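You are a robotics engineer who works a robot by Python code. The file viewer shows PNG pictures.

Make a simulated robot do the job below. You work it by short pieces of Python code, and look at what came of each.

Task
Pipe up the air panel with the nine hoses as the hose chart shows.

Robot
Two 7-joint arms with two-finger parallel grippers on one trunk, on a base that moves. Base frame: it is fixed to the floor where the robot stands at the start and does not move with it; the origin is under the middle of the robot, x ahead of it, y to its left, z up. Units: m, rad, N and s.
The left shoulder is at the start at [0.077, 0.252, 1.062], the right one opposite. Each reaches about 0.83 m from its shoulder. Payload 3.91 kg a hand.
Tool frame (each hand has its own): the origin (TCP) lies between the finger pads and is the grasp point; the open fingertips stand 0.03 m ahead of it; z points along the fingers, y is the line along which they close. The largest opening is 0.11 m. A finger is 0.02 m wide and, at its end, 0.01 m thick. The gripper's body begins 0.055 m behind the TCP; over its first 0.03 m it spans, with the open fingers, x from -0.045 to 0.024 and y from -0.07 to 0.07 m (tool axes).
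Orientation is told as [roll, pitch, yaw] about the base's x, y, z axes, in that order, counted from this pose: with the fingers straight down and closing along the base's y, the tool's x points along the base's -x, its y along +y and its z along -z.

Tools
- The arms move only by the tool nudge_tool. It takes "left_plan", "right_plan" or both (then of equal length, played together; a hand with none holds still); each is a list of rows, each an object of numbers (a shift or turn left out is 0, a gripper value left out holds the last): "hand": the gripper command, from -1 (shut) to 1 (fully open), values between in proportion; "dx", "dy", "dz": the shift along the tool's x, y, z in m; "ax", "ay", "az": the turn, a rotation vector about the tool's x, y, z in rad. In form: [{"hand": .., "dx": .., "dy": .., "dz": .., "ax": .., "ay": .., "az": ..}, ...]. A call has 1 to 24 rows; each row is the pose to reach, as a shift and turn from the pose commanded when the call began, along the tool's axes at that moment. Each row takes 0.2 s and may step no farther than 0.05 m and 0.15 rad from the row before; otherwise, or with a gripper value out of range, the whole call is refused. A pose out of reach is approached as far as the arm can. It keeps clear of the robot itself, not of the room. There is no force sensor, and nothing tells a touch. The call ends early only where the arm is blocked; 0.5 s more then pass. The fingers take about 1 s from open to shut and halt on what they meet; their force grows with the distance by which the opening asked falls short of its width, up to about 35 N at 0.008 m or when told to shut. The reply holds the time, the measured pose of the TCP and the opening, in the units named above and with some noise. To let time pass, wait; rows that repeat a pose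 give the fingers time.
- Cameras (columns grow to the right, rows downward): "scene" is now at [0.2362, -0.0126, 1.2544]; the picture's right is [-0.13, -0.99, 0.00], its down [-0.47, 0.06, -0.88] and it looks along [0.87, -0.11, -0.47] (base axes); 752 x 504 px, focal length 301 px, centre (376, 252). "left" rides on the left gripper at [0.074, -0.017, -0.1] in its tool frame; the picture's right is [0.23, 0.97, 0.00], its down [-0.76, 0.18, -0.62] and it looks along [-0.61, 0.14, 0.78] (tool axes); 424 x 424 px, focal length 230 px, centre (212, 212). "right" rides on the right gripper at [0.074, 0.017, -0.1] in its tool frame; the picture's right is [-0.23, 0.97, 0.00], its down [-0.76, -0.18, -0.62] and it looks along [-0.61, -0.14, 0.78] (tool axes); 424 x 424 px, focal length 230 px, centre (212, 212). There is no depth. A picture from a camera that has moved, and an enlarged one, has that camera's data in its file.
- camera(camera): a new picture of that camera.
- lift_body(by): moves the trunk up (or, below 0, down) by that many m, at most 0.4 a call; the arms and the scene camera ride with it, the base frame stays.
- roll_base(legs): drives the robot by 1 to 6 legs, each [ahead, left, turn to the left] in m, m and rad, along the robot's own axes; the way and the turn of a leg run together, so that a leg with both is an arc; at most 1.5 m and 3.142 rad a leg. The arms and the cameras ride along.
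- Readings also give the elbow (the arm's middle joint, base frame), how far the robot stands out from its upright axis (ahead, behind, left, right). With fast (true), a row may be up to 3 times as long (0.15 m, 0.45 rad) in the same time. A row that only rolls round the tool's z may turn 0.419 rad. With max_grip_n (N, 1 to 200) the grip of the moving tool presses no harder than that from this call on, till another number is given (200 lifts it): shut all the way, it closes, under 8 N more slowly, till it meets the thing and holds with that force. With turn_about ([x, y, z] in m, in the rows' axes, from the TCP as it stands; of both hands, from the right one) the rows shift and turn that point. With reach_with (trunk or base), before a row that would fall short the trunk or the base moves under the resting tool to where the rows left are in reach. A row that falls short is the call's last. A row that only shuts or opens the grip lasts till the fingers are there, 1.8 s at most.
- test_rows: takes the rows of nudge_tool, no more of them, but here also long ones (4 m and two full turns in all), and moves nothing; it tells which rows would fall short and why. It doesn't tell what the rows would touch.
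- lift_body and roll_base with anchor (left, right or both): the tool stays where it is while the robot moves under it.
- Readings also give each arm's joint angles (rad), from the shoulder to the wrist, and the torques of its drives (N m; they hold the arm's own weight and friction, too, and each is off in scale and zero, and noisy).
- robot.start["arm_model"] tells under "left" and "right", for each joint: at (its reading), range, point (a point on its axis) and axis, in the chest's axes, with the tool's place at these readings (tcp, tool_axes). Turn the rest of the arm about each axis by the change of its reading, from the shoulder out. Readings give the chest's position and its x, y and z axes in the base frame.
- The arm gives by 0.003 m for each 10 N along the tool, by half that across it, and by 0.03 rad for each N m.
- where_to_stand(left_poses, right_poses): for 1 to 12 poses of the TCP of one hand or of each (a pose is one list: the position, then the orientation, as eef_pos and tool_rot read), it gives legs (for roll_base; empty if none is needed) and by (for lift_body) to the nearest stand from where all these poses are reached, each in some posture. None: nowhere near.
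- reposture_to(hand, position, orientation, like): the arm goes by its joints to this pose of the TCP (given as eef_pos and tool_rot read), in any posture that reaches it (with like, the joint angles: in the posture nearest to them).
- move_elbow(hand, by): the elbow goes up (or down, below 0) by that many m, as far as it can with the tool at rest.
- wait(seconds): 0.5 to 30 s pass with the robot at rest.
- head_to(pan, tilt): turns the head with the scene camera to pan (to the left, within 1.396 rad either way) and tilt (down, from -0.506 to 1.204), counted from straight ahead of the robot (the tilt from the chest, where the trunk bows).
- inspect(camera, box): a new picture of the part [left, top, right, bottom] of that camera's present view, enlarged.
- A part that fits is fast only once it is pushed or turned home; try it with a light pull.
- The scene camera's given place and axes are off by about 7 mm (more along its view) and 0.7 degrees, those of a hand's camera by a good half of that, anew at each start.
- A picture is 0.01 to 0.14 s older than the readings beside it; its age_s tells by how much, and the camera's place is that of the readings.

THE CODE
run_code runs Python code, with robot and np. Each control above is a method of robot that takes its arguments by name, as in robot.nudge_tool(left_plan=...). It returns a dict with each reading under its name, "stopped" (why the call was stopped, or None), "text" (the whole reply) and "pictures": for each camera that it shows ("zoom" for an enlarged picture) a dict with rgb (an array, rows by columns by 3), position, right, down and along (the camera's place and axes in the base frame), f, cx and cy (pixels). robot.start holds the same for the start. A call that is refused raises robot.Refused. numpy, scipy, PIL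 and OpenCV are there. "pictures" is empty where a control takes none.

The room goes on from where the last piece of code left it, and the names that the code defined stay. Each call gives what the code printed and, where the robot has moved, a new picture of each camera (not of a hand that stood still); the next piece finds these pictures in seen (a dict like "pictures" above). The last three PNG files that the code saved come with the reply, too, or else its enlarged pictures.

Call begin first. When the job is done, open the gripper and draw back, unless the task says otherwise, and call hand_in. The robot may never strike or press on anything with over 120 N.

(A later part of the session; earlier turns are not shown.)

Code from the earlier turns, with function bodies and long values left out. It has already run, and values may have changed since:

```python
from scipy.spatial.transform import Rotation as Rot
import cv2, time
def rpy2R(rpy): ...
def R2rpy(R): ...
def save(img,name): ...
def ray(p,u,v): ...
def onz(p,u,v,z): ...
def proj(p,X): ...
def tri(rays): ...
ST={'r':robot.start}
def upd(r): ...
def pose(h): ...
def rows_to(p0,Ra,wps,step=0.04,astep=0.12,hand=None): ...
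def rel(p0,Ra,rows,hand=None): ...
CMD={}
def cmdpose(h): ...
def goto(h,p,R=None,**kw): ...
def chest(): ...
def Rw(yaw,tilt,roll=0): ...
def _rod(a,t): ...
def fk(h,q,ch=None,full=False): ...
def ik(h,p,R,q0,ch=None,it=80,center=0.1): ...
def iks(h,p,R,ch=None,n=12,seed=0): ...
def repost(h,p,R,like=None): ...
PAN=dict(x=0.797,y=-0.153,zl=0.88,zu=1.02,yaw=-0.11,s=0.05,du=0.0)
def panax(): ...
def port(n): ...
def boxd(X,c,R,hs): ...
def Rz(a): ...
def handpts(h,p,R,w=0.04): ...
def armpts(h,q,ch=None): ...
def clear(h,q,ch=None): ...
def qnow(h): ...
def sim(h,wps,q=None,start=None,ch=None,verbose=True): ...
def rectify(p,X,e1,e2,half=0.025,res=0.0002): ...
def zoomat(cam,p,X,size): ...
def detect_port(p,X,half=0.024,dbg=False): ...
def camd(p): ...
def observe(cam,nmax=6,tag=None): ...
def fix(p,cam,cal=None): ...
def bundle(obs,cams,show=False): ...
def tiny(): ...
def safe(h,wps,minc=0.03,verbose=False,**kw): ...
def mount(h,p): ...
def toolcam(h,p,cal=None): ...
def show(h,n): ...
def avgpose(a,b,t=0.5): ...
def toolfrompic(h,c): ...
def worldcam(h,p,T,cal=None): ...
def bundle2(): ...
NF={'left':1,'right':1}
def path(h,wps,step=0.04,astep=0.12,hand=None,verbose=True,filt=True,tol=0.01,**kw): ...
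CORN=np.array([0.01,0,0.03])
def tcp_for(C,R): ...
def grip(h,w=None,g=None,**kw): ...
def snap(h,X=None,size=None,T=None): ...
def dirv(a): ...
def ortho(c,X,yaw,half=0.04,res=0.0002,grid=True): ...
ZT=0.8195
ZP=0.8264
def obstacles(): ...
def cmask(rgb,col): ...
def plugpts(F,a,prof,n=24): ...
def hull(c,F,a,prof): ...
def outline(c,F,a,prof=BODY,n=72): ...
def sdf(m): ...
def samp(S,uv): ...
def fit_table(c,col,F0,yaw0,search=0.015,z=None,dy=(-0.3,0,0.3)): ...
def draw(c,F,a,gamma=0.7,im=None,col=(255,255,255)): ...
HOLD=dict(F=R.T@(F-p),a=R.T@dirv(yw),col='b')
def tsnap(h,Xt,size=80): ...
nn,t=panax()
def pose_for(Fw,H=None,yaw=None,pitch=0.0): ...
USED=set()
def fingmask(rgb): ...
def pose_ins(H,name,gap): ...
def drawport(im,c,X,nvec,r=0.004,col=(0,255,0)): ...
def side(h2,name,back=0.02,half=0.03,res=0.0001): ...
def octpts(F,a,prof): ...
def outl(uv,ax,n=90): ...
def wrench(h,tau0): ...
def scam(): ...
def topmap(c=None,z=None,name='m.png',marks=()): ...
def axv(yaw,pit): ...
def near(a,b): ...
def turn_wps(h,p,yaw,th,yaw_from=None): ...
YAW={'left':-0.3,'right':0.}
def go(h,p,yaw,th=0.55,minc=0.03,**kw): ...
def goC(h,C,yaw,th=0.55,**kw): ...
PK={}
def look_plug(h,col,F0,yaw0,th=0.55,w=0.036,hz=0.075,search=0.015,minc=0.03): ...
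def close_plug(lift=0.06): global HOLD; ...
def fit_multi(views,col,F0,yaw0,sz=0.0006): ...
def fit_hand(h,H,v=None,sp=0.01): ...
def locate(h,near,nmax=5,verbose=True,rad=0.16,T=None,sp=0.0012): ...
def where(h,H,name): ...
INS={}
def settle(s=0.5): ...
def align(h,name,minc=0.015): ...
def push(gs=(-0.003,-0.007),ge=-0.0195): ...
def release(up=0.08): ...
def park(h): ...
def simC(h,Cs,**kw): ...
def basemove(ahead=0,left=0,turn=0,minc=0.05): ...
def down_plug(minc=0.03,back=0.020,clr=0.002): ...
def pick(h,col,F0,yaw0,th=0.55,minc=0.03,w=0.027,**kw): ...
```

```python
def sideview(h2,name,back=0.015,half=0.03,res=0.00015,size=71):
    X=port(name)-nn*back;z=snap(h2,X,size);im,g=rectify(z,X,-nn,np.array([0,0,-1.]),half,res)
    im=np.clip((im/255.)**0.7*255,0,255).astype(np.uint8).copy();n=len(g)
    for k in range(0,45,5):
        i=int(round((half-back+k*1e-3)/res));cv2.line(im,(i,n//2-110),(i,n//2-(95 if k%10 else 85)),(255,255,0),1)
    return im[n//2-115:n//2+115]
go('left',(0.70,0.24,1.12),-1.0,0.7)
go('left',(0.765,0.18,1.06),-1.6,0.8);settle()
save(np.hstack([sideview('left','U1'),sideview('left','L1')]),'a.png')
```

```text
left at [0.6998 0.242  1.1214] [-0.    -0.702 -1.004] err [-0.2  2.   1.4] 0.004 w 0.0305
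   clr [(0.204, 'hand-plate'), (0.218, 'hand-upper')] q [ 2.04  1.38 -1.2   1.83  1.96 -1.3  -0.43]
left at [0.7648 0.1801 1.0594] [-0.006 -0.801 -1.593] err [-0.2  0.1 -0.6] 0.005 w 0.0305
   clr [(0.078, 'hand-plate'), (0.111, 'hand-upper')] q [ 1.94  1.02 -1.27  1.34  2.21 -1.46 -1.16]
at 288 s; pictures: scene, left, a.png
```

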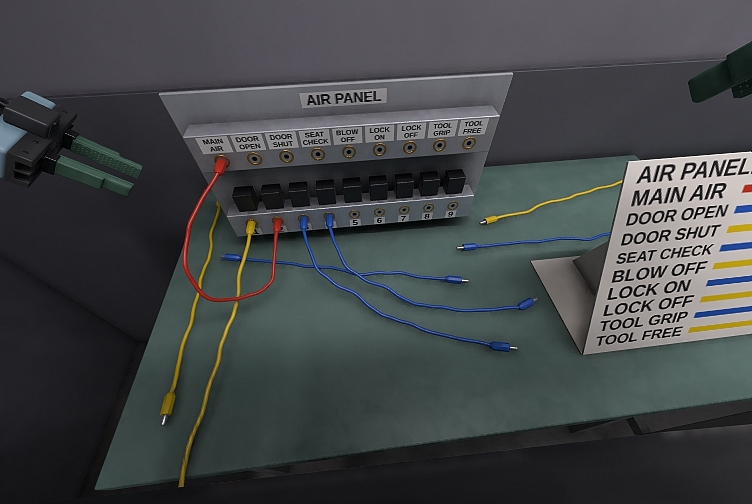

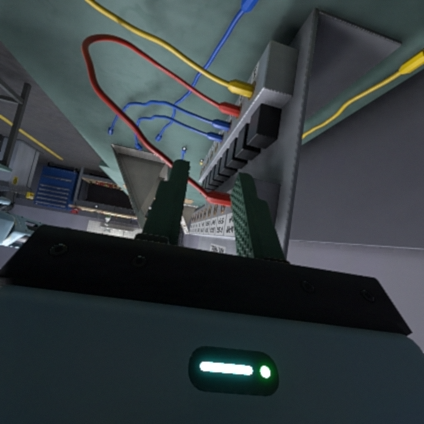

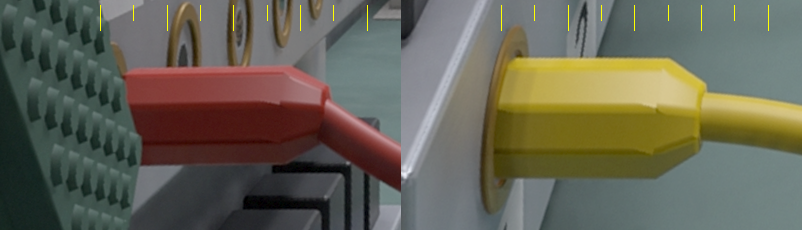

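```python
def nominalH(col,back=0.023,th=0.55,hgt=0.005):
    R=Rw(0,th);return dict(F=CORN+R.T@np.array([back,0,hgt]),a=R.T@np.array([1.,0,0]),col=col)
def push(gs=(-0.003,-0.007),fmax=23,first=True):
    h,name,H,tau0=[INS[k] for k in('h','name','H','tau0')]
    mv=lambda g,st=0.002:(path(h,[pose_ins(H,name,g)],step=st,filt=False,verbose=False,tol=0.016),settle())
    if first:
        for g in gs:
            mv(g);f=wrench(h,tau0)
        w=where(h,H,name);print('entering: force',f.round(1),'F back,left,up',w.round(1))
        if f@nn>11 or w[0]>10.5:
            mv(0.004);raise RuntimeError('did not enter')
    log=[]
    for g in np.arange(-0.013,-0.0271,-0.002):
        mv(g);f=wrench(h,tau0);log.append(round(float(f@nn),1))
        if f@nn>fmax and g<-0.018:break
    w=where(h,H,name);print('push forces',log,'F',w.round(1))
    g0=w[0]*1e-3-0.013 if abs(w[0])<4.5 else -0.013
    mv(g0+0.0028);f=wrench(h,tau0);w2=where(h,H,name);print('pull: force',f.round(1),'F',w2.round(1))
    mv(g0)
    if w2[0]-w[0]>1.5: raise RuntimeError('not home?')
def release(up=0.08):
    h,name=INS['h'],INS['name'];USED.add(name);grip(h,0.03);p,R=cmdpose(h)
    path(h,[(p-R[:,2]*0.03,R)],verbose=False,filt=False);settle()
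    p2=p-R[:,2]*0.05+[-0.005,0,0.045]
    safe(h,[(p2,R)],minc=0.01,verbose=False);settle()
    T,n=locate(h,name,verbose=False,nmax=3)
    v=snap(h,port(name)-nn*0.01,71,T=T);im=draw(v,port(name),nn);drawport(im,v,port(name)-nn*0.001,nn,0.0115)
    save(np.hstack([INS['im'],im[::-1,::-1]]),'b.png')
    safe(h,[(p2+[-0.05,0,max(0,up-0.045)],R)],minc=0.01,verbose=False)
H=nominalH('r');print(H,HOLD)
go('left',(0.68,0.2,1.15),-0.6)
p,R=pose_ins(H,'U1',-0.0095)
go('left',p-R[:,2]*0.06,PAN['yaw'],minc=0.015);settle()
T,n=locate('left','U1');CMD['left']=T
path('left',[(p-R[:,2]*0.02,R)],filt=False);settle();T,n=locate('left','U1');CMD['left']=T
path('left',[(p,R)],filt=False,step=0.01);settle()
tau0=np.array(ST['r']['left_joint torques'])
r=grip('left',g=-1);print(r['left_gripper_width']);H_,im=fit_hand('left',H)
INS.update(h='left',name='U1',H=H,im=im,tau0=tau0)
push(first=False);release()
```

```text
{'F': array([-0.0122,  0.    ,  0.0378]), 'a': array([-0.8525,  0.    ,  0.5227]), 'col': 'r'} {'F': array([-0.0096,  0.    ,  0.0363]), 'a': array([-0.8525,  0.    ,  0.5227]), 'col': 'r'}
left at [0.6797 0.1995 1.1518] [-0.002 -0.55  -0.591] err [-0.3 -0.5  1.8] 0.008 w 0.0305
   clr [(0.206, 'hand-plate'), (0.215, 'hand-upper')] q [ 2.24  1.27 -1.26  2.01  1.7  -1.48  0.29]
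left at [0.7398 0.0547 1.1095] [ 0.005 -0.546 -0.071] err [0.2 1.4 2.5] 0.007 w 0.0305
   clr [(0.109, 'hand-plate'), (0.117, 'hand-upper')] q [ 2.2   0.75 -1.39  1.92  1.28 -1.61  1.16]
locate ['U2', 'U3', 'U4'] d [-0.3   0.37  1.51] [ 0.     -0.0002  0.002 ] res 0.4
left at [0.7585 0.0521 1.0712] [ 0.008 -0.545 -0.075] err [-1.9  0.2 -1.7] 0.009 w 0.0305
locate ['U2', 'U3'] d [-1.07 -0.89 -1.37] [-0.0003  0.0005  0.0015] res 0.3
left at [0.7722 0.0517 1.0548] [ 0.004 -0.546 -0.074] err [ 1.4  0.6 -1.1] 0.005 w 0.0305
0.0124
inhand left,up mm [-0.17  0.74] pitch,yaw [0.001 0.001] n 30 med 0.05
push forces [11.2, 14.7, 12.1, 14.1, 20.4, 24.9] F [-1.3 -0.1 -0.5]
pull: force [-1.6 -1.5 -0.5] F [-1.2 -0.1 -0.6]
left at [0.7451 0.0527 1.1441] [-0.001 -0.549 -0.067] err [0.6 0.1 0.6] 0.004 w 0.0304
   clr [(0.127, 'hand-plate'), (0.144, 'hand-upper')] q [ 2.28  0.73 -1.4   1.85  1.35 -1.62  1.12]
left at [0.6951 0.0531 1.1803] [ 0.    -0.55  -0.065] err [0.6 0.5 1.8] 0.007 w 0.0304
   clr [(0.188, 'hand-plate'), (0.201, 'hand-upper')] q [ 2.4   0.76 -1.4   1.97  1.47 -1.68  1.22]
at 309 s; pictures: scene, left, b.png
```

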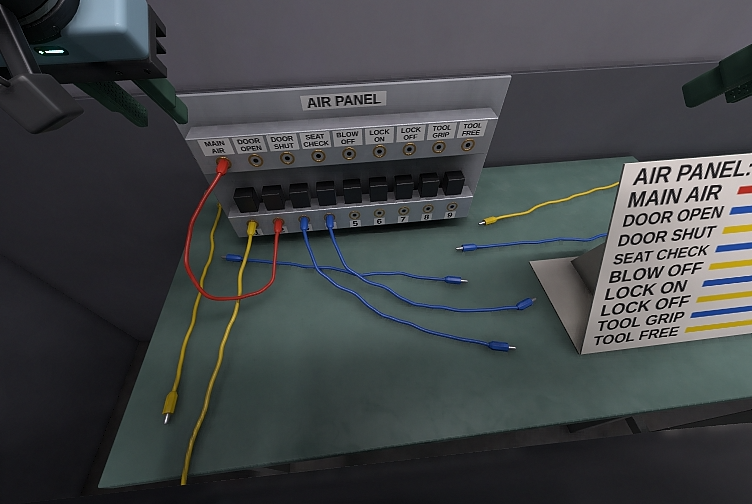

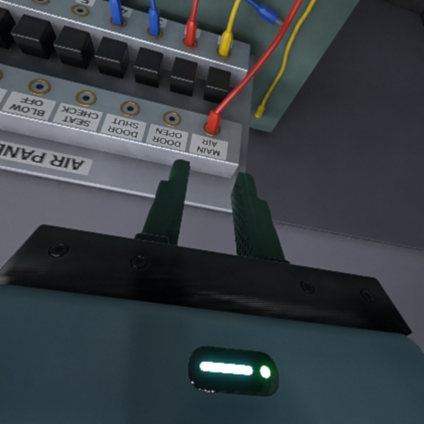

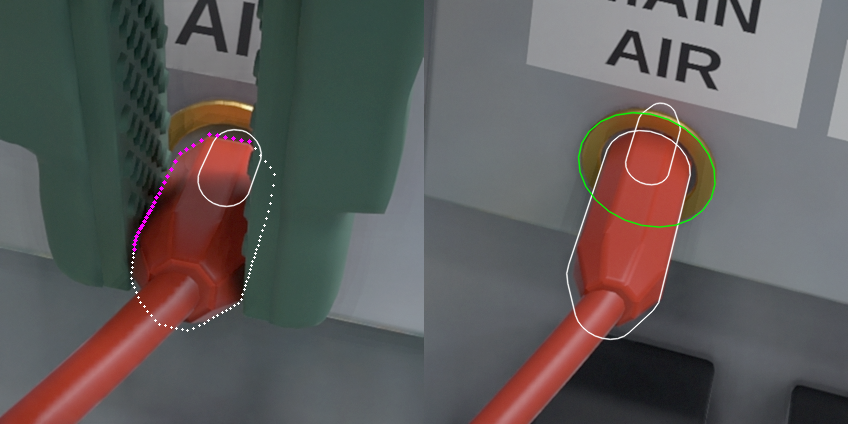

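```python
def push(gs=(-0.003,-0.007),fmax=23,first=True):
    h,name,H,tau0=[INS[k] for k in('h','name','H','tau0')]
    mv=lambda g,st=0.002:(path(h,[pose_ins(H,name,g)],step=st,filt=False,verbose=False,tol=0.016),settle())
    if first:
        for g in gs:
            mv(g);f=wrench(h,tau0)
        w=where(h,H,name);print('entering: force',f.round(1),'F back,left,up',w.round(1))
        if f@nn>11 or w[0]>10.8:
            mv(0.004);raise RuntimeError('did not enter')
    log=[]
    for g in np.arange(-0.013,-0.0291,-0.002):
        mv(g);f=wrench(h,tau0);log.append(round(float(f@nn),1))
        if f@nn>fmax and g<-0.020:break
    w=where(h,H,name);print('push forces',log,'F',w.round(1))
    g0=w[0]*1e-3-0.013 if abs(w[0])<4.5 else -0.013
    for d in (0.003,0.0045,0.006):
        mv(g0+d);f=wrench(h,tau0)
        if f@nn<-4.5:break
    w2=where(h,H,name);print('pull',d,'force',f.round(1),'F',w2.round(1))
    mv(g0)
    if w2[0]-w[0]>2.0 or f@nn>-3: raise RuntimeError('not home?')
def pick(h,col,F0,yaw0,th=0.55,minc=0.03,w=0.027,**kw):
    e=look_plug(h,col,F0,yaw0,th,w=w,minc=minc,**kw)
    if e>0.9: save(PK['im'],'a.png');raise RuntimeError('poor fit')
    down_plug(minc,back=0.0225);close_plug()
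go('left',(0.58,0.3,1.2),-0.3,0.6)
basemove(-0.03,0.09)
simC('right',[((0.6,-0.3,1.05),-0.6,0.5),((0.568,-0.43,0.9),-1.3,0.4),((0.564,-0.42,0.822),-1.3,0.55),((0.62,-0.33,1.0),-0.8,0.55),((0.77,0,1.025),-0.07,0.55)])
```

```text
left at [0.5821 0.2983 1.2005] [-0.002 -0.6   -0.299] err [ 2.1 -1.7  0.5] 0.002 w 0.0304
   clr [(0.263, 'arm-table2'), (0.314, 'arm-table')] q [ 2.38  1.6  -1.13  2.17  1.79 -1.67  0.43]
base [0.147, 0.0058, -0.098] None [] [(0.25723801149415404, 'arm-table2'), (0.2222830254570227, 'hand-chart')]
sim right q [ 2.19  0.03 -1.58  1.29  1.21 -1.44  1.26] margin 0.21 err 0.000 elbow [ 0.52 -0.26  1.2 ] [('hand-chart', 0.038), ('hand-upper', 0.057), ('hand-table', 0.058), ('hand-plate', 0.065)]
at 312 s; pictures: scene, right, left
```

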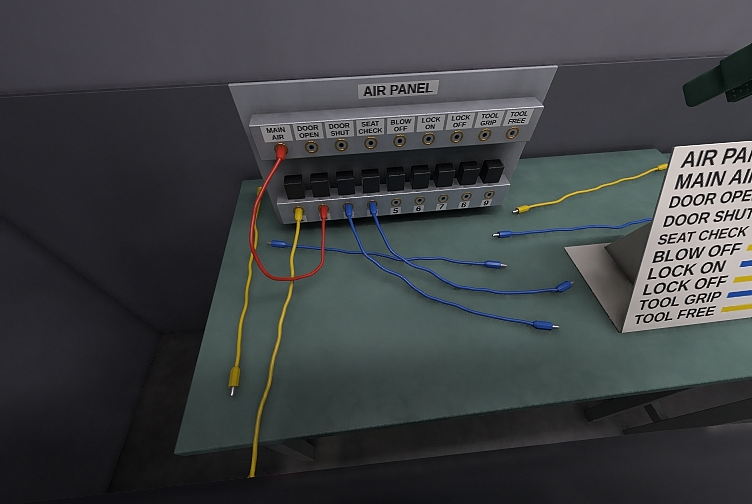

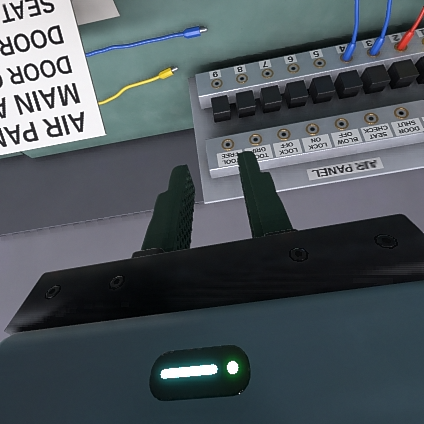

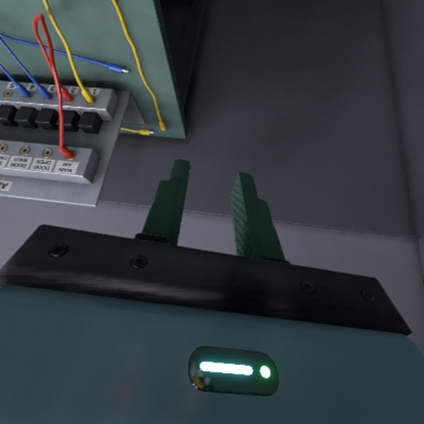

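```python
def look_plug(h,col,F0,yaw0,th=0.55,w=0.027,hz=0.075,search=0.015,minc=0.03,hb=0.005,dth=0.15):
    F0=np.array([F0[0],F0[1],ZP]);grip(h,w)
    goC(h,F0-dirv(yaw0)*hb+[0,0,hz],yaw0,th-dth,minc=minc,verbose=False);settle()
    v=snap(h,F0-dirv(yaw0)*0.012,110);F,yw,e=fit_table(v,col,F0,yaw0,search)
    print('plug',F,round(yw,3),'rms',round(e,2))
    PK.update(h=h,col=col,F=F,yaw=near(yw,yaw0),v=v,th=th,e=e,im=draw(v,F,dirv(yw))[::-1,::-1]);return e
def path(h,wps,step=0.04,astep=0.12,hand=None,verbose=False,filt=True,tol=0.01,**kw):
    if h not in CMD: NF[h]=1
    p0,Ra=cmdpose(h)
    rows=rows_to(p0,Ra,wps,step,astep);r=None
    while rows:
        ch,rows=rows[:22],rows[22:]
        r=upd(robot.nudge_tool(**{h+'_plan':rel(p0,Ra,ch,hand)},**kw))
        p0,Ra=ch[-1];CMD[h]=(p0,Ra);pm,Rm=pose(h)
        e=np.linalg.norm(pm-p0);ea=np.linalg.norm(Rot.from_matrix(Rm.T@Ra).as_rotvec())
        odd=[l for l in r['text'].split('\n') if any(k in l for k in('reach','block','back','short','touch','cut'))]
        if r['stopped'] or odd or e>tol or ea>0.06:
            print('!!',h,'stopped',r['stopped'],'err',pm-p0,ea,odd); CMD.pop(h,None); r['bad']=True; return r
    if filt and e<0.005 and ea<0.015:
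        NF[h]+=1;CMD[h]=avgpose(CMD[h],(pm,Rm),max(0.15,1/NF[h]))
    if verbose: print(h,'at',pm,R2rpy(Rm),'err',((pm-p0)*1e3).round(1),round(ea,3),'w',r[h+'_gripper_width'])
    return r
def safe(h,wps,minc=0.03,verbose=False,**kw):
    wps=[(np.array(p,float),R) for p,R in wps]
    q,mm,e,w=sim(h,wps,verbose=verbose)
    if w[0][1]<minc or e>0.005: print('SKIP',h,wps[-1][0],'margin',round(mm,3),'err',round(e,3),w,q.round(2));return None
    r=path(h,wps,**kw);c=clear(h,qnow(h))[0]
    if c[0]<0.04:print('   clr',round(c[0],3),c[1])
    return r
go('right',(0.58,-0.33,1.06),-0.7)
pick('right','b',(0.569,-0.441),-1.33,hb=0.03,hz=0.085,dth=0.1)
```

```text
plug [ 0.5711 -0.4389  0.8264] -1.339 rms 0.57
2nd view along,left mm -4.0 0.5 dyaw -0.042 rms 0.79
down view along,left mm -2.8 -0.8
width 0.0126
inhand left,up mm [ 0.42 -0.31] pitch,yaw [0.    0.001] n 33 med 0.06
at 321 s; pictures: scene, right, a.png
```

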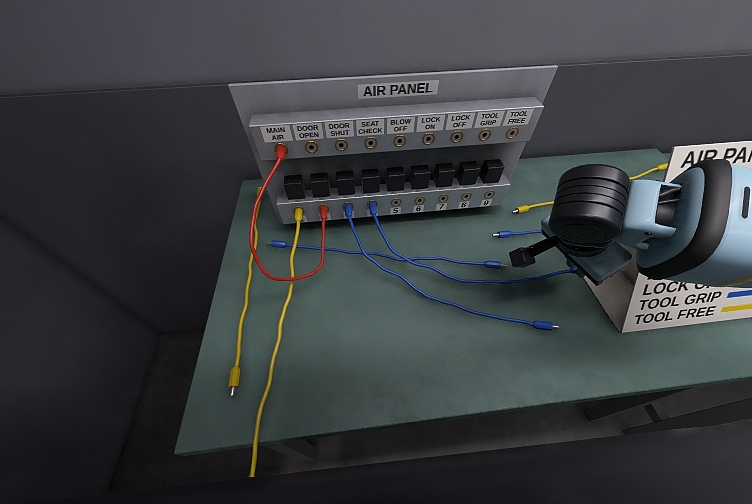

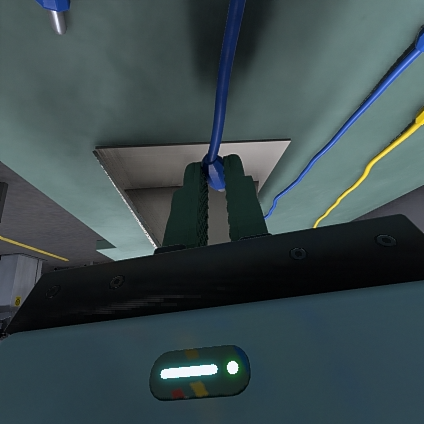

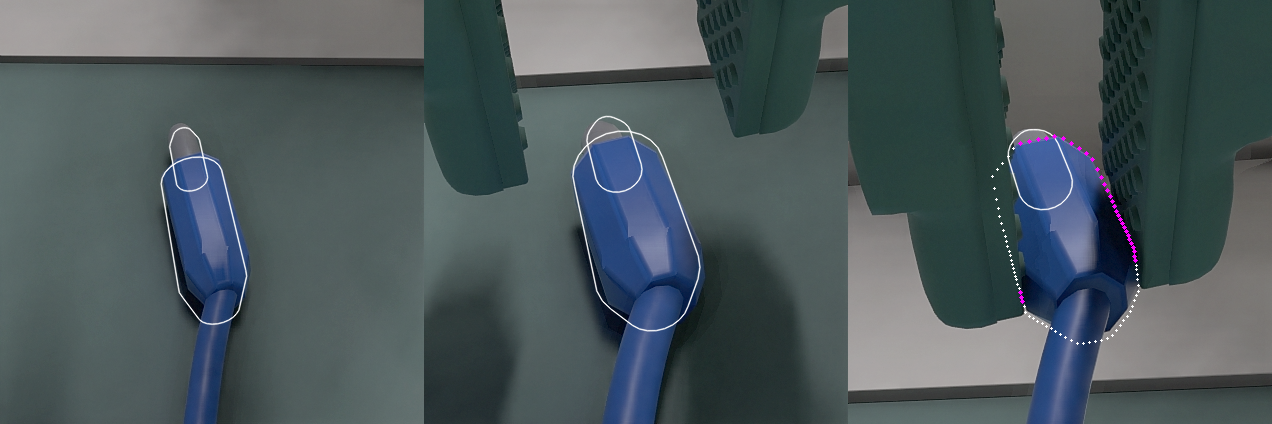

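```python
go('right',(0.6,-0.33,1.0),-0.9)
go('right',(0.65,-0.15,1.08),-0.3)
go('right',(0.68,-0.01,1.08),-0.07)
align('right','U2');push();release()
go('right',(0.62,-0.2,1.2),0);park('right')
c=topmap()
```

```text
inhand left,up mm [ 0.4  -0.29] pitch,yaw [-0.002  0.001] n 30 med 0.06
locate ['U4', 'U5', 'U6', 'L5', 'L6'] d [-0.18  0.32  1.42] [0.0003 0.0008 0.0002] res 0.2
locate ['U3', 'U4', 'U5', 'L5', 'L6'] d [-0.08 -0.24 -0.2 ] [ 0.0012 -0.0023 -0.001 ] res 0.4
entering: force [ 4.1  1.3 -2. ] F back,left,up [ 7.  -0.2 -0. ]
push forces [10.3, 13.3, 10.4, 13.9, 17.6, 22.9, 27.6] F [-0.3  0.2  0. ]
pull 0.003 force [-8.4 -2.7  0.3] F [-0.4  0.1 -0.2]
at 351 s; pictures: scene, right, b.png, m.png
```

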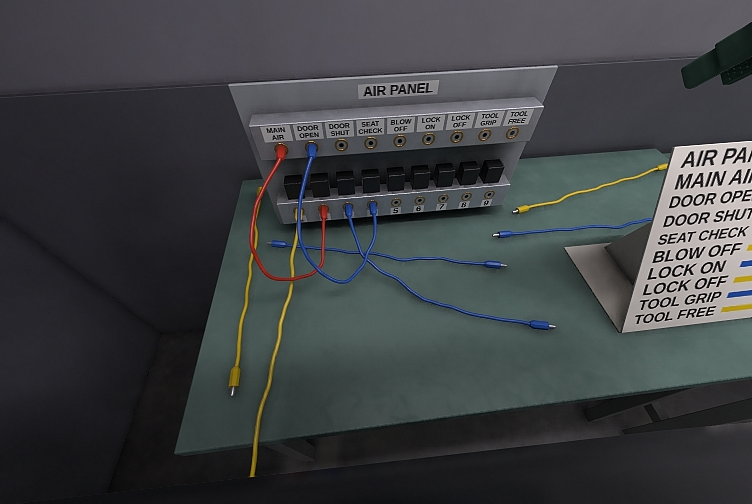

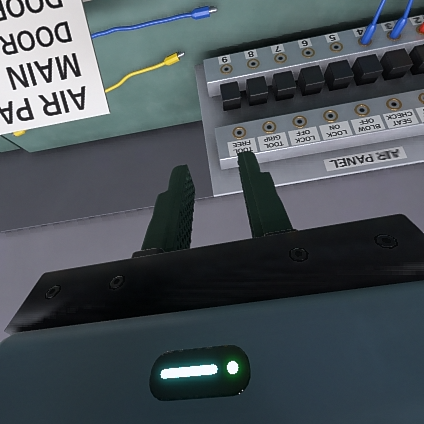

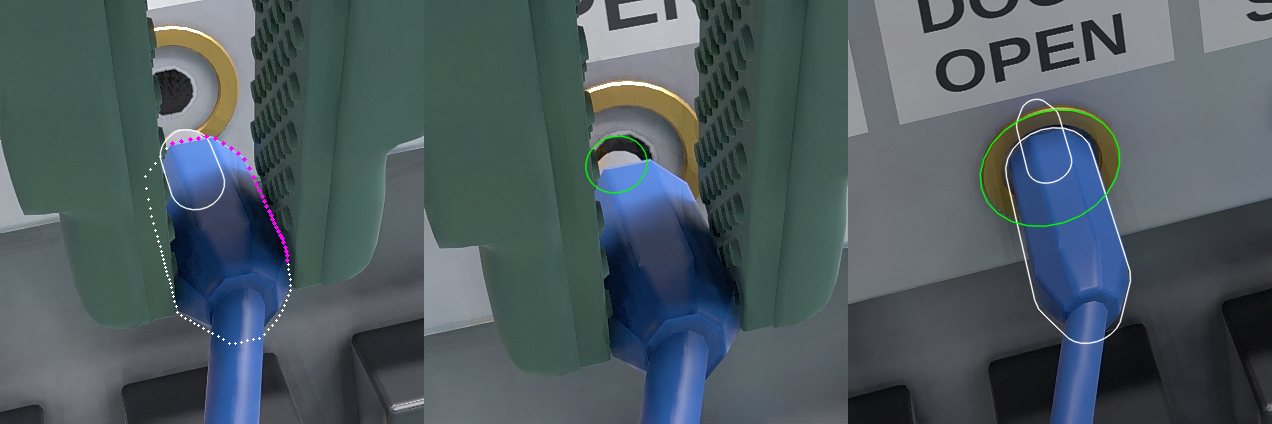

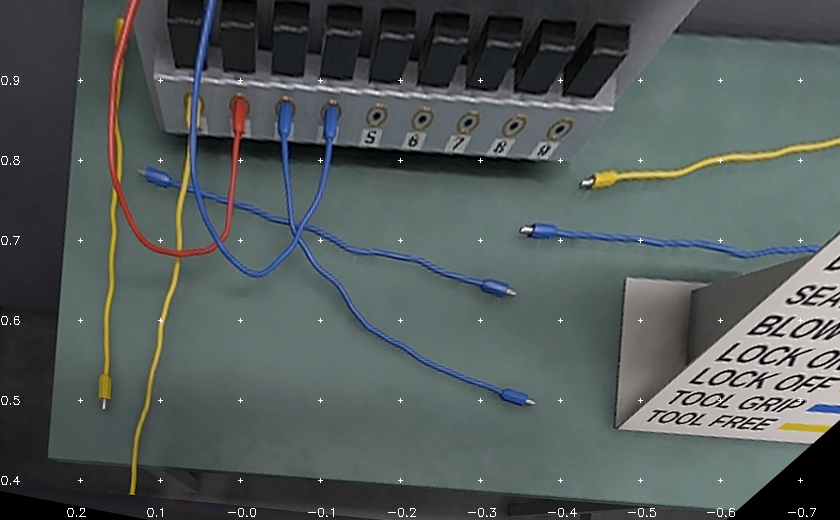

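```python
basemove(-0.07,-0.03)
go('left',(0.52,0.2,1.05),-0.15,0.3)
grip('left',0.03)
goC('left',(0.44,0.125,ZT+0.09),-0.15,0.0);settle()
v=snap('left');save(ortho(v,(0.42,0.125,0.8227),0,half=0.12,res=0.0005),'a.png')
```

```text
base [0.0794, -0.0144, -0.101] None [] [(0.2608923445558811, 'arm-table2'), (0.2410157496758847, 'hand-chart')]
at 357 s; pictures: scene, right, left, a.png
```

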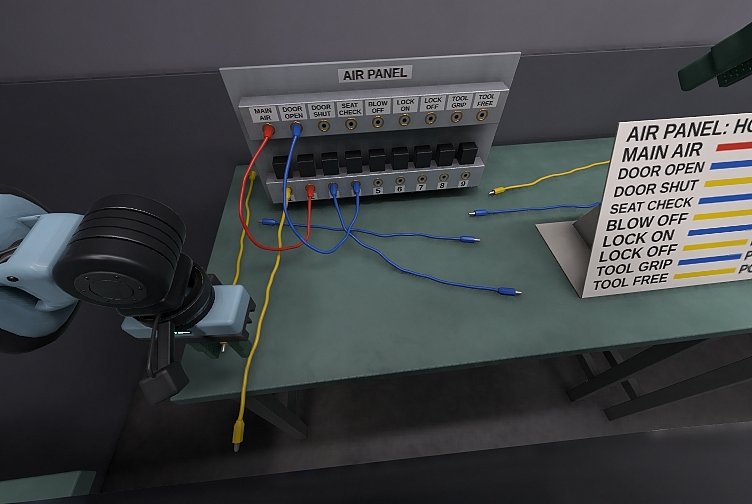

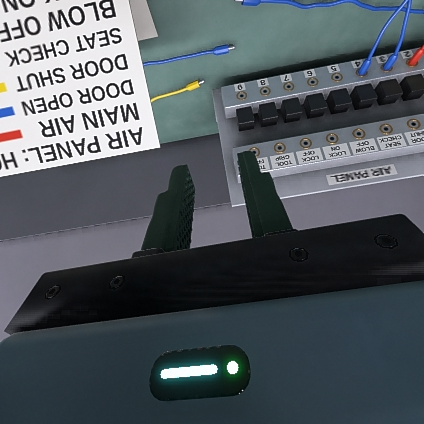

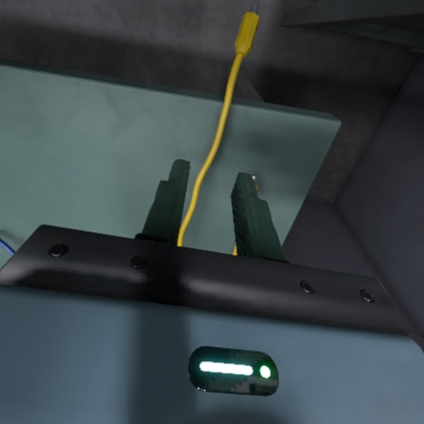

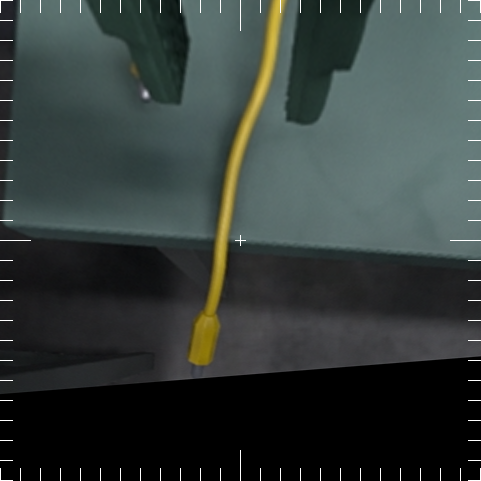

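```python
G=np.array([0.445,0.131,ZT+0.0315]);grip('left',0.024)
go('left',G+[0,0,0.02],-0.14,0.0);go('left',G,-0.14,0.0,step=0.01,filt=False)
r=grip('left',0.002);r=grip('left',0.002);print(r['left_gripper_width'])
go('left',G+[0.01,0,0.075],-0.14,0.0)
go('left',(0.475,0.0,ZT+0.105),0.35,0.0)
go('left',(0.535,-0.115,ZT+0.095),0.95,0.0)
print(ST['r']['left_gripper_width'])
go('left',(0.535,-0.115,ZT+0.036),0.95,0.0,step=0.02)
grip('left',0.03)
go('left',(0.535,-0.115,ZT+0.15),0.95,0.0)
go('left',(0.5,0.2,1.12),0,0.4)
c=topmap()
```

```text
0.0052
0.0051
at 370 s; pictures: scene, left, m.png
```

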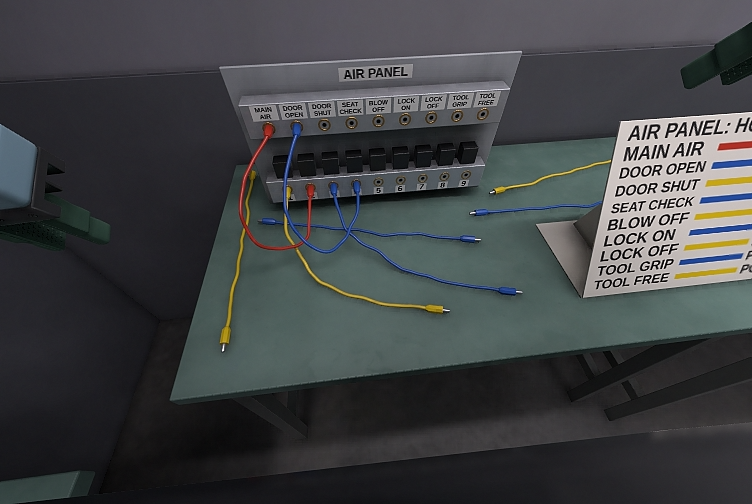

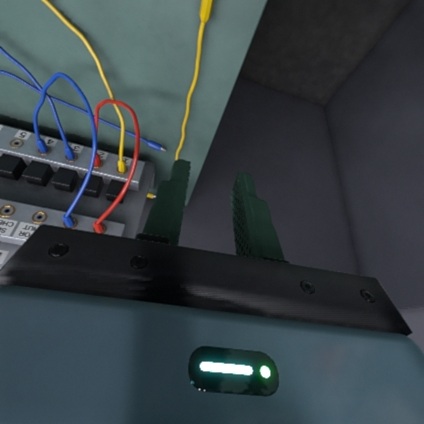

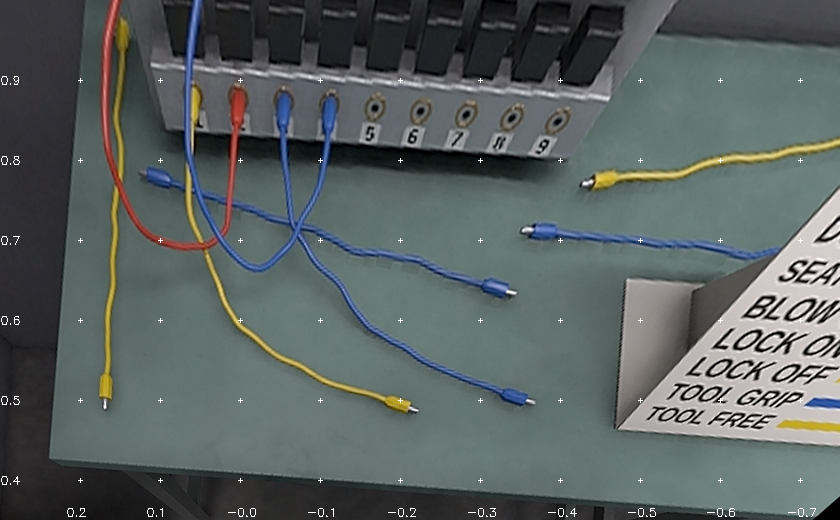

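```python
go('left',(0.5,0.15,1.15),-0.5,0.55)
basemove(0.08,-0.04)
go('left',(0.56,-0.05,1.1),-1.2)
pick('left','y',(0.492,-0.21),-1.85)
go('left',(0.55,-0.22,1.0),-1.2)
go('left',(0.63,-0.15,1.08),-0.5)
go('left',(0.68,-0.06,1.08),-0.07)
align('left','U3')
save(np.hstack([PK['im'][:,424:],INS['im']]),'b.png');import os;os.remove('a.png')
```

```text
base [0.1508, -0.0652, -0.098] None [] [(0.24952285805291335, 'hand-upper'), (0.19573397079270272, 'hand-chart')]
plug [ 0.4895 -0.2097  0.8264] -1.889 rms 0.23
2nd view along,left mm -0.6 -0.7 dyaw 0.002 rms 0.31
down view along,left mm -3.1 -1.0
width 0.0123
inhand left,up mm [-0.07 -2.18] pitch,yaw [-0.004 -0.003] n 32 med 0.11
inhand left,up mm [-0.2  -2.41] pitch,yaw [-0.004 -0.003] n 30 med 0.14
locate ['U4', 'U5', 'U6', 'L5', 'L6'] d [ 0.99  0.16 -0.04] [ 0.0021 -0.0014 -0.0005] res 0.6
locate ['U4', 'U5', 'L5', 'L6'] d [-0.9   0.16  1.63] [0.0037 0.0017 0.0007] res 0.4
at 390 s; pictures: scene, right, left, b.png
```

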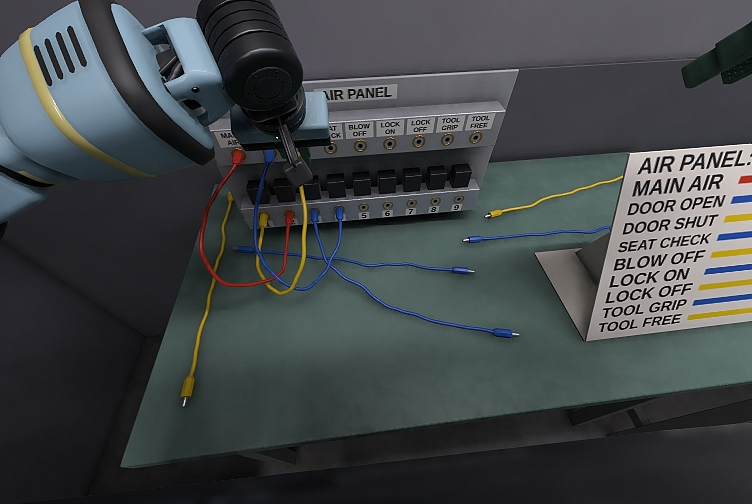

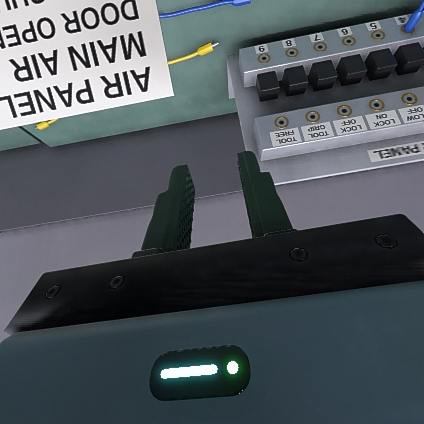

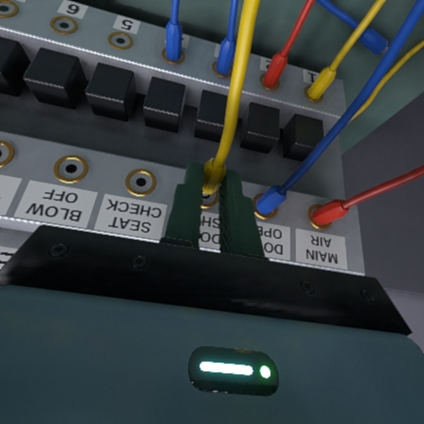

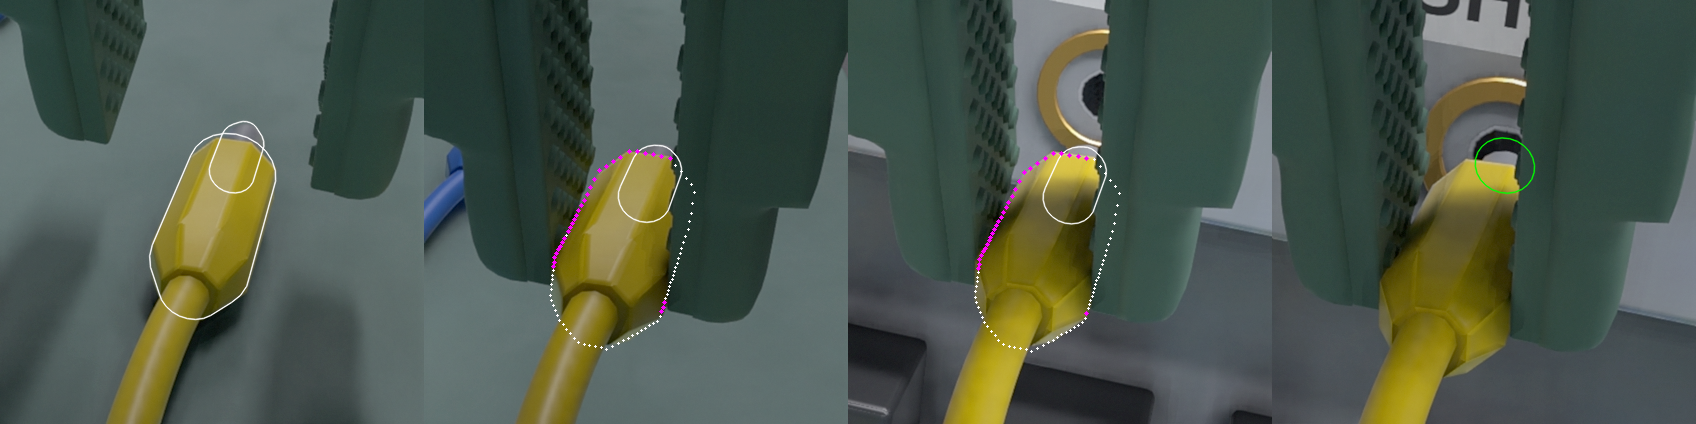

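```python
push();release()
go('left',(0.6,0.25,1.2),-0.3,0.6)
```

```text
entering: force [ 3.2 -1.9  0.5] F back,left,up [ 6.8  0.4 -1.4]
push forces [5.7, 7.7, 10.9, 10.0, 11.2, 17.2, 19.7, 24.8] F [-3.1  0.1 -1.3]
pull 0.003 force [-7.5  2.  -0.4] F [-3.3  0.1 -1.6]
at 411 s; pictures: scene, left, b.png
```

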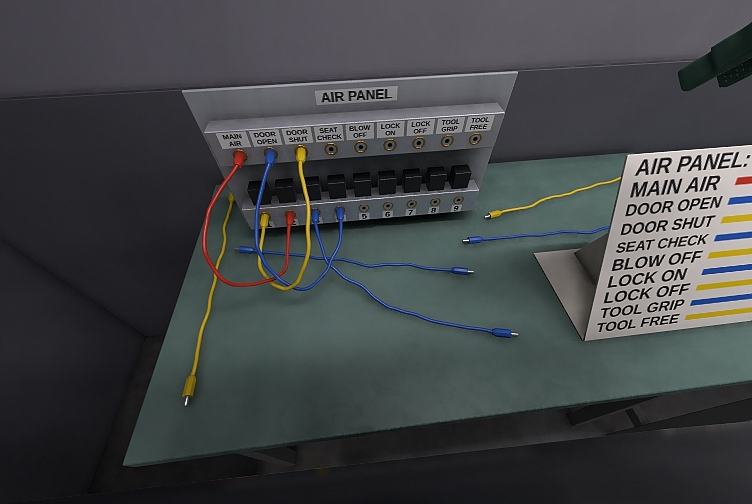

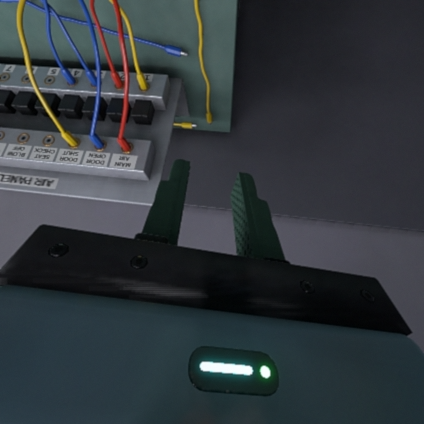

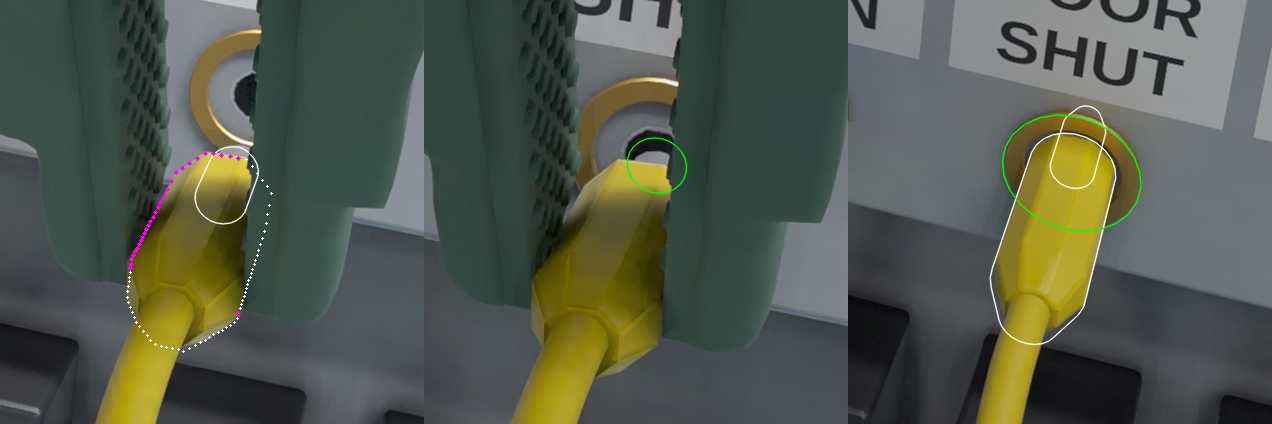

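```python
def chest_at(x,y,hd,dz=0):
    cp,cR=chest();x0,y0,h0=ST['r']['robot x, y, heading'];Rr=Rz(hd-h0)
    return np.array([x,y,0])+Rr@(cp-np.array([x0,y0,0]))+[0,0,dz],Rr@cR
def simB(h,base,Cs):
    ch=chest_at(*base);q=qnow(h);p,R=fk(h,q,ch);yp=YAW[h]+base[2]-ST['r']['robot x, y, heading'][2];st=(p,R);wps=[]
    for C,yaw,th in Cs:
        pt=tcp_for(C,Rw(yaw,th));n=max(1,int(np.ceil(abs(yaw-yp)/0.8)))
        wps+=[(p+(pt-p)*i/n,Rw(yp+(yaw-yp)*i/n,th)) for i in range(1,n+1)];p=pt;yp=yaw
    print(base,end=' ');return sim(h,wps,start=st,ch=ch)
Cs=[((0.62,-0.3,1.05),-1.0,0.5),((0.64,-0.325,0.9),-1.8,0.4),((0.642,-0.312,0.822),-1.8,0.55)]
for b in [(0.15,0.0,-0.1),(0.15,0.03,-0.3)]:
    simB('right',b,Cs)
    simB('right',b,Cs+[((0.56,-0.36,1.0),-1.6,0.55),((0.58,-0.38,1.28),-1.0,0.55),((0.64,-0.33,1.15),0.3,0.55),((0.72,-0.17,0.95),0,0.55)])
```

```text
(0.15, 0.0, -0.1) sim right q [ 1.97  0.52 -1.89  1.55  1.33 -1.74  2.77] margin 0.18 err 0.000 elbow [ 0.47 -0.43  1.12] [('hand-upper', 0.054), ('hand-lower', 0.054), ('hand-valves', 0.057), ('hand-table', 0.058)]
(0.15, 0.0, -0.1) sim right q [ 1.97  0.58 -1.51  1.84  1.03 -1.4   1.2 ] margin 0.01 err 0.008 elbow [ 0.47 -0.44  1.13] [('hand-upper', 0.054), ('hand-lower', 0.054), ('hand-valves', 0.057), ('hand-table', 0.058)]
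(0.15, 0.03, -0.3) sim right q [ 1.95  0.27 -1.88  1.3   1.29 -1.7   2.57] margin 0.24 err 0.000 elbow [ 0.43 -0.38  1.11] [('hand-upper', 0.054), ('hand-lower', 0.054), ('hand-valves', 0.057), ('hand-table', 0.058)]
(0.15, 0.03, -0.3) sim right q [ 1.96  0.36 -1.5   1.64  1.05 -1.32  1.02] margin 0.05 err 0.000 elbow [ 0.42 -0.41  1.13] [('hand-upper', 0.054), ('hand-lower', 0.054), ('hand-valves', 0.057), ('hand-table', 0.058)]
at 411 s; pictures: none, as the robot has not moved
```

```python
def baseto(x,y,hd,**kw):
    x0,y0,h0=ST['r']['robot x, y, heading'];d=Rz(-(h0+hd)/2)@np.array([x-x0,y-y0,0])
    basemove(float(d[0]),float(d[1]),float(hd-h0),**kw)
_lp=look_plug
_cp=close_plug
def pick(h,col,F0,yaw0,th=0.55,minc=0.03,w=0.027,**kw):
    e=look_plug(h,col,F0,yaw0,th,w=w,minc=minc,**kw)
    if e>0.9: save(PK['im'],'a.png');raise RuntimeError('poor fit')
    b=0.002 if h=='left' else 0
    down_plug(minc,back=0.0225+b);PK['F']=PK['F']-dirv(PK['yaw'])*b;close_plug()
baseto(0.15,0.02,-0.25)
go('right',(0.61,-0.3,1.08),-1.0)
pick('right','b',(0.637,-0.333),-1.8)
go('right',(0.57,-0.38,0.96),-1.7)
go('right',(0.57,-0.38,1.12),-1.3)
```

```text
base [0.1481, 0.0199, -0.243] None [] [(0.26151845779121347, 'arm-table2'), (0.23775395991389486, 'hand-chart')]
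plug [ 0.6375 -0.329   0.8264] -1.903 rms 0.4
2nd view along,left mm -1.1 -0.4 dyaw -0.040 rms 0.68
down view along,left mm -0.0 0.8
width 0.0134
inhand left,up mm [0.16 0.66] pitch,yaw [ 0.002 -0.   ] n 34 med 0.07
at 424 s; pictures: scene, right, left, a.png
```

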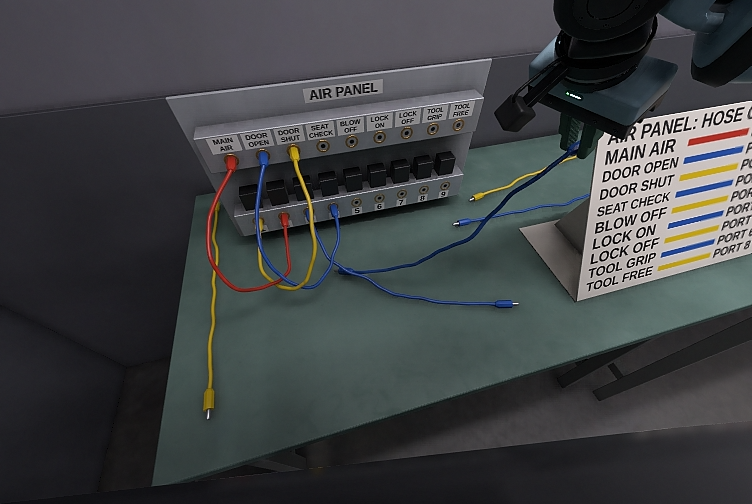

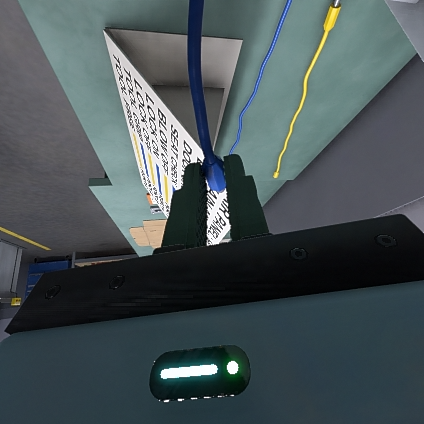

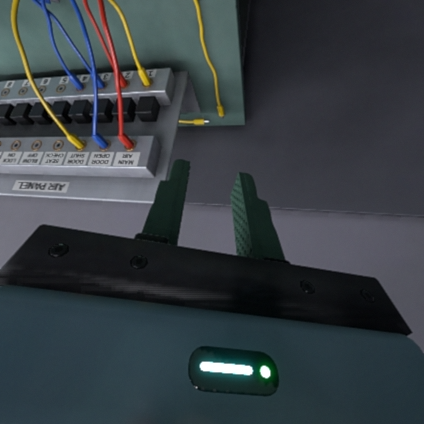

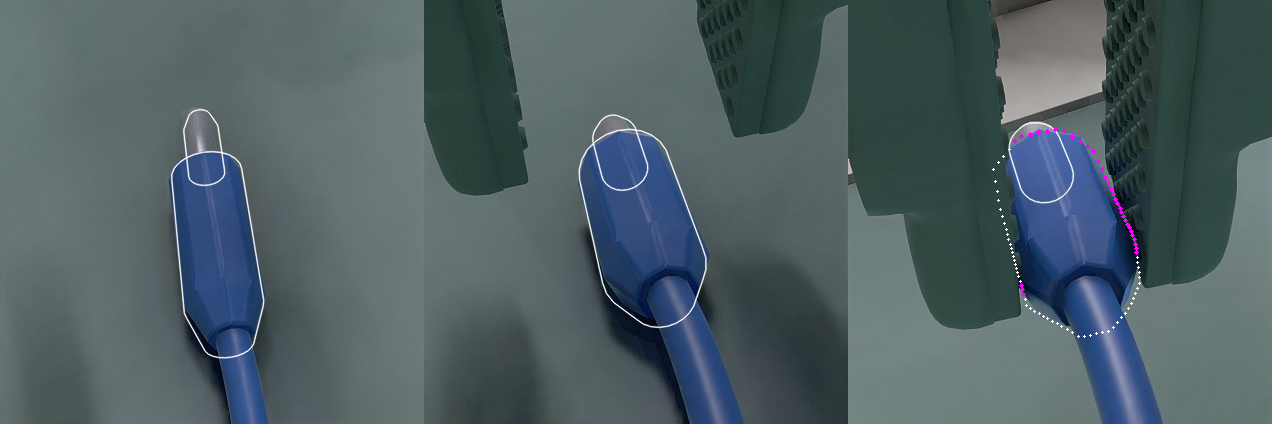

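```python
upd(robot.lift_body(by=0.08));CMD.clear();print(pose('right')[0])
go('right',(0.59,-0.40,1.26),-1.0)
go('right',(0.61,-0.38,1.34),-0.5)
settle(1.0)
```

```text
[ 0.5703 -0.3804  1.1984]
at 430 s; pictures: scene, right, left
```

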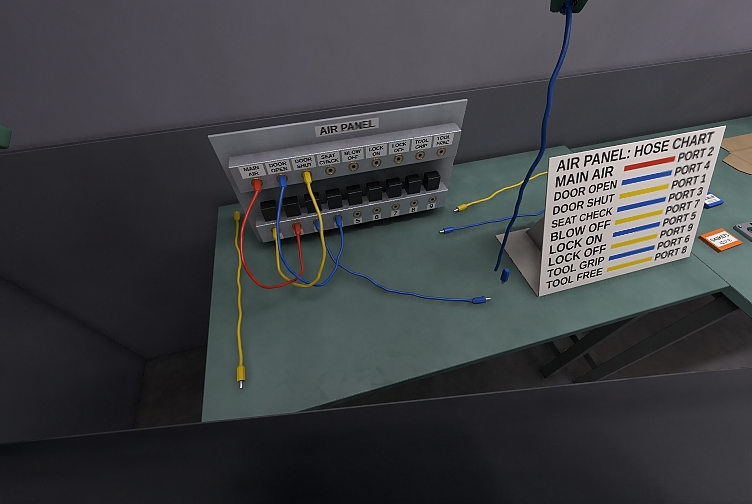

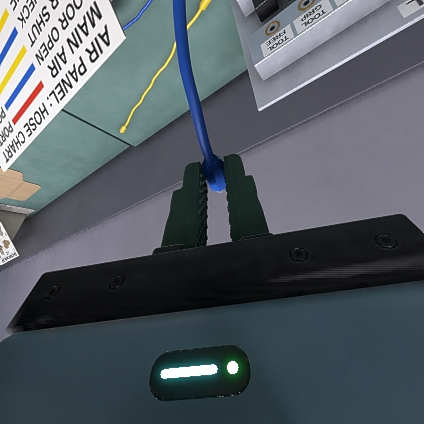

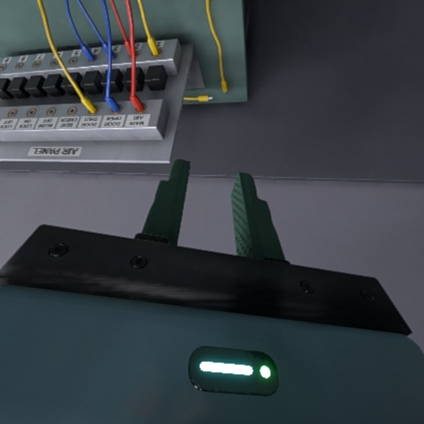

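```python
ims=[]
for i in range(3):
    settle(2.0);ims.append(robot.inspect(camera='scene',box=[450,220,560,320])['pictures']['zoom']['rgb'])
save(np.hstack([cv2.resize(i,None,fx=0.6,fy=0.6) for i in ims]),'a.png')
```

```text
at 440 s; pictures: scene, a.png
```

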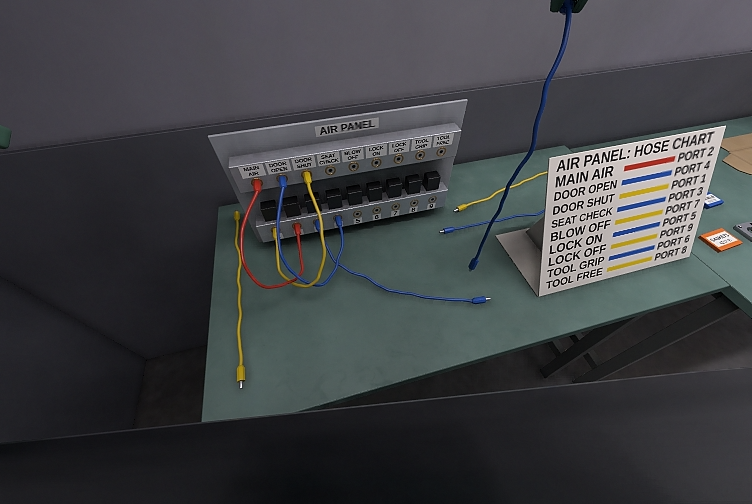

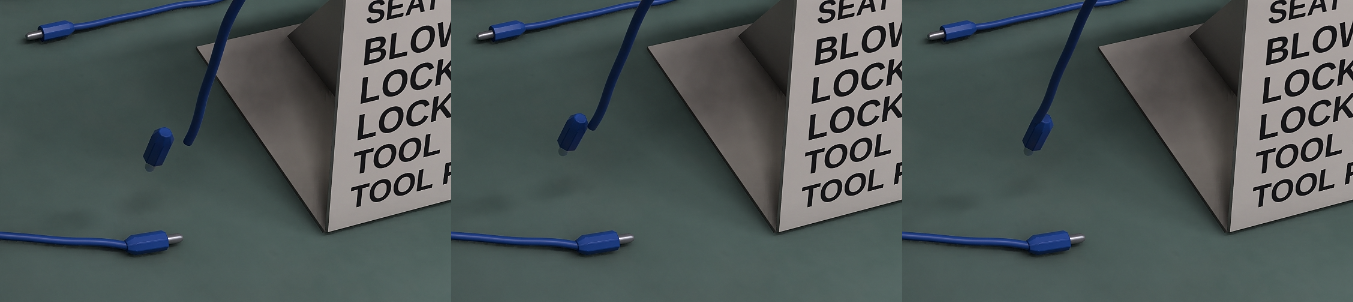

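```python
go('right',(0.615,-0.385,1.30),-0.3,step=0.01)
settle(1.0)
go('right',(0.65,-0.33,1.25),0.0,step=0.02)
go('right',(0.68,-0.25,1.16),0.2,step=0.02)
upd(robot.lift_body(by=-0.08));CMD.clear();print(pose('right')[0])
go('right',(0.69,-0.17,0.98),0.1,step=0.02)
```

```text
[ 0.6789 -0.2511  1.0818]
at 451 s; pictures: scene, right, left
```

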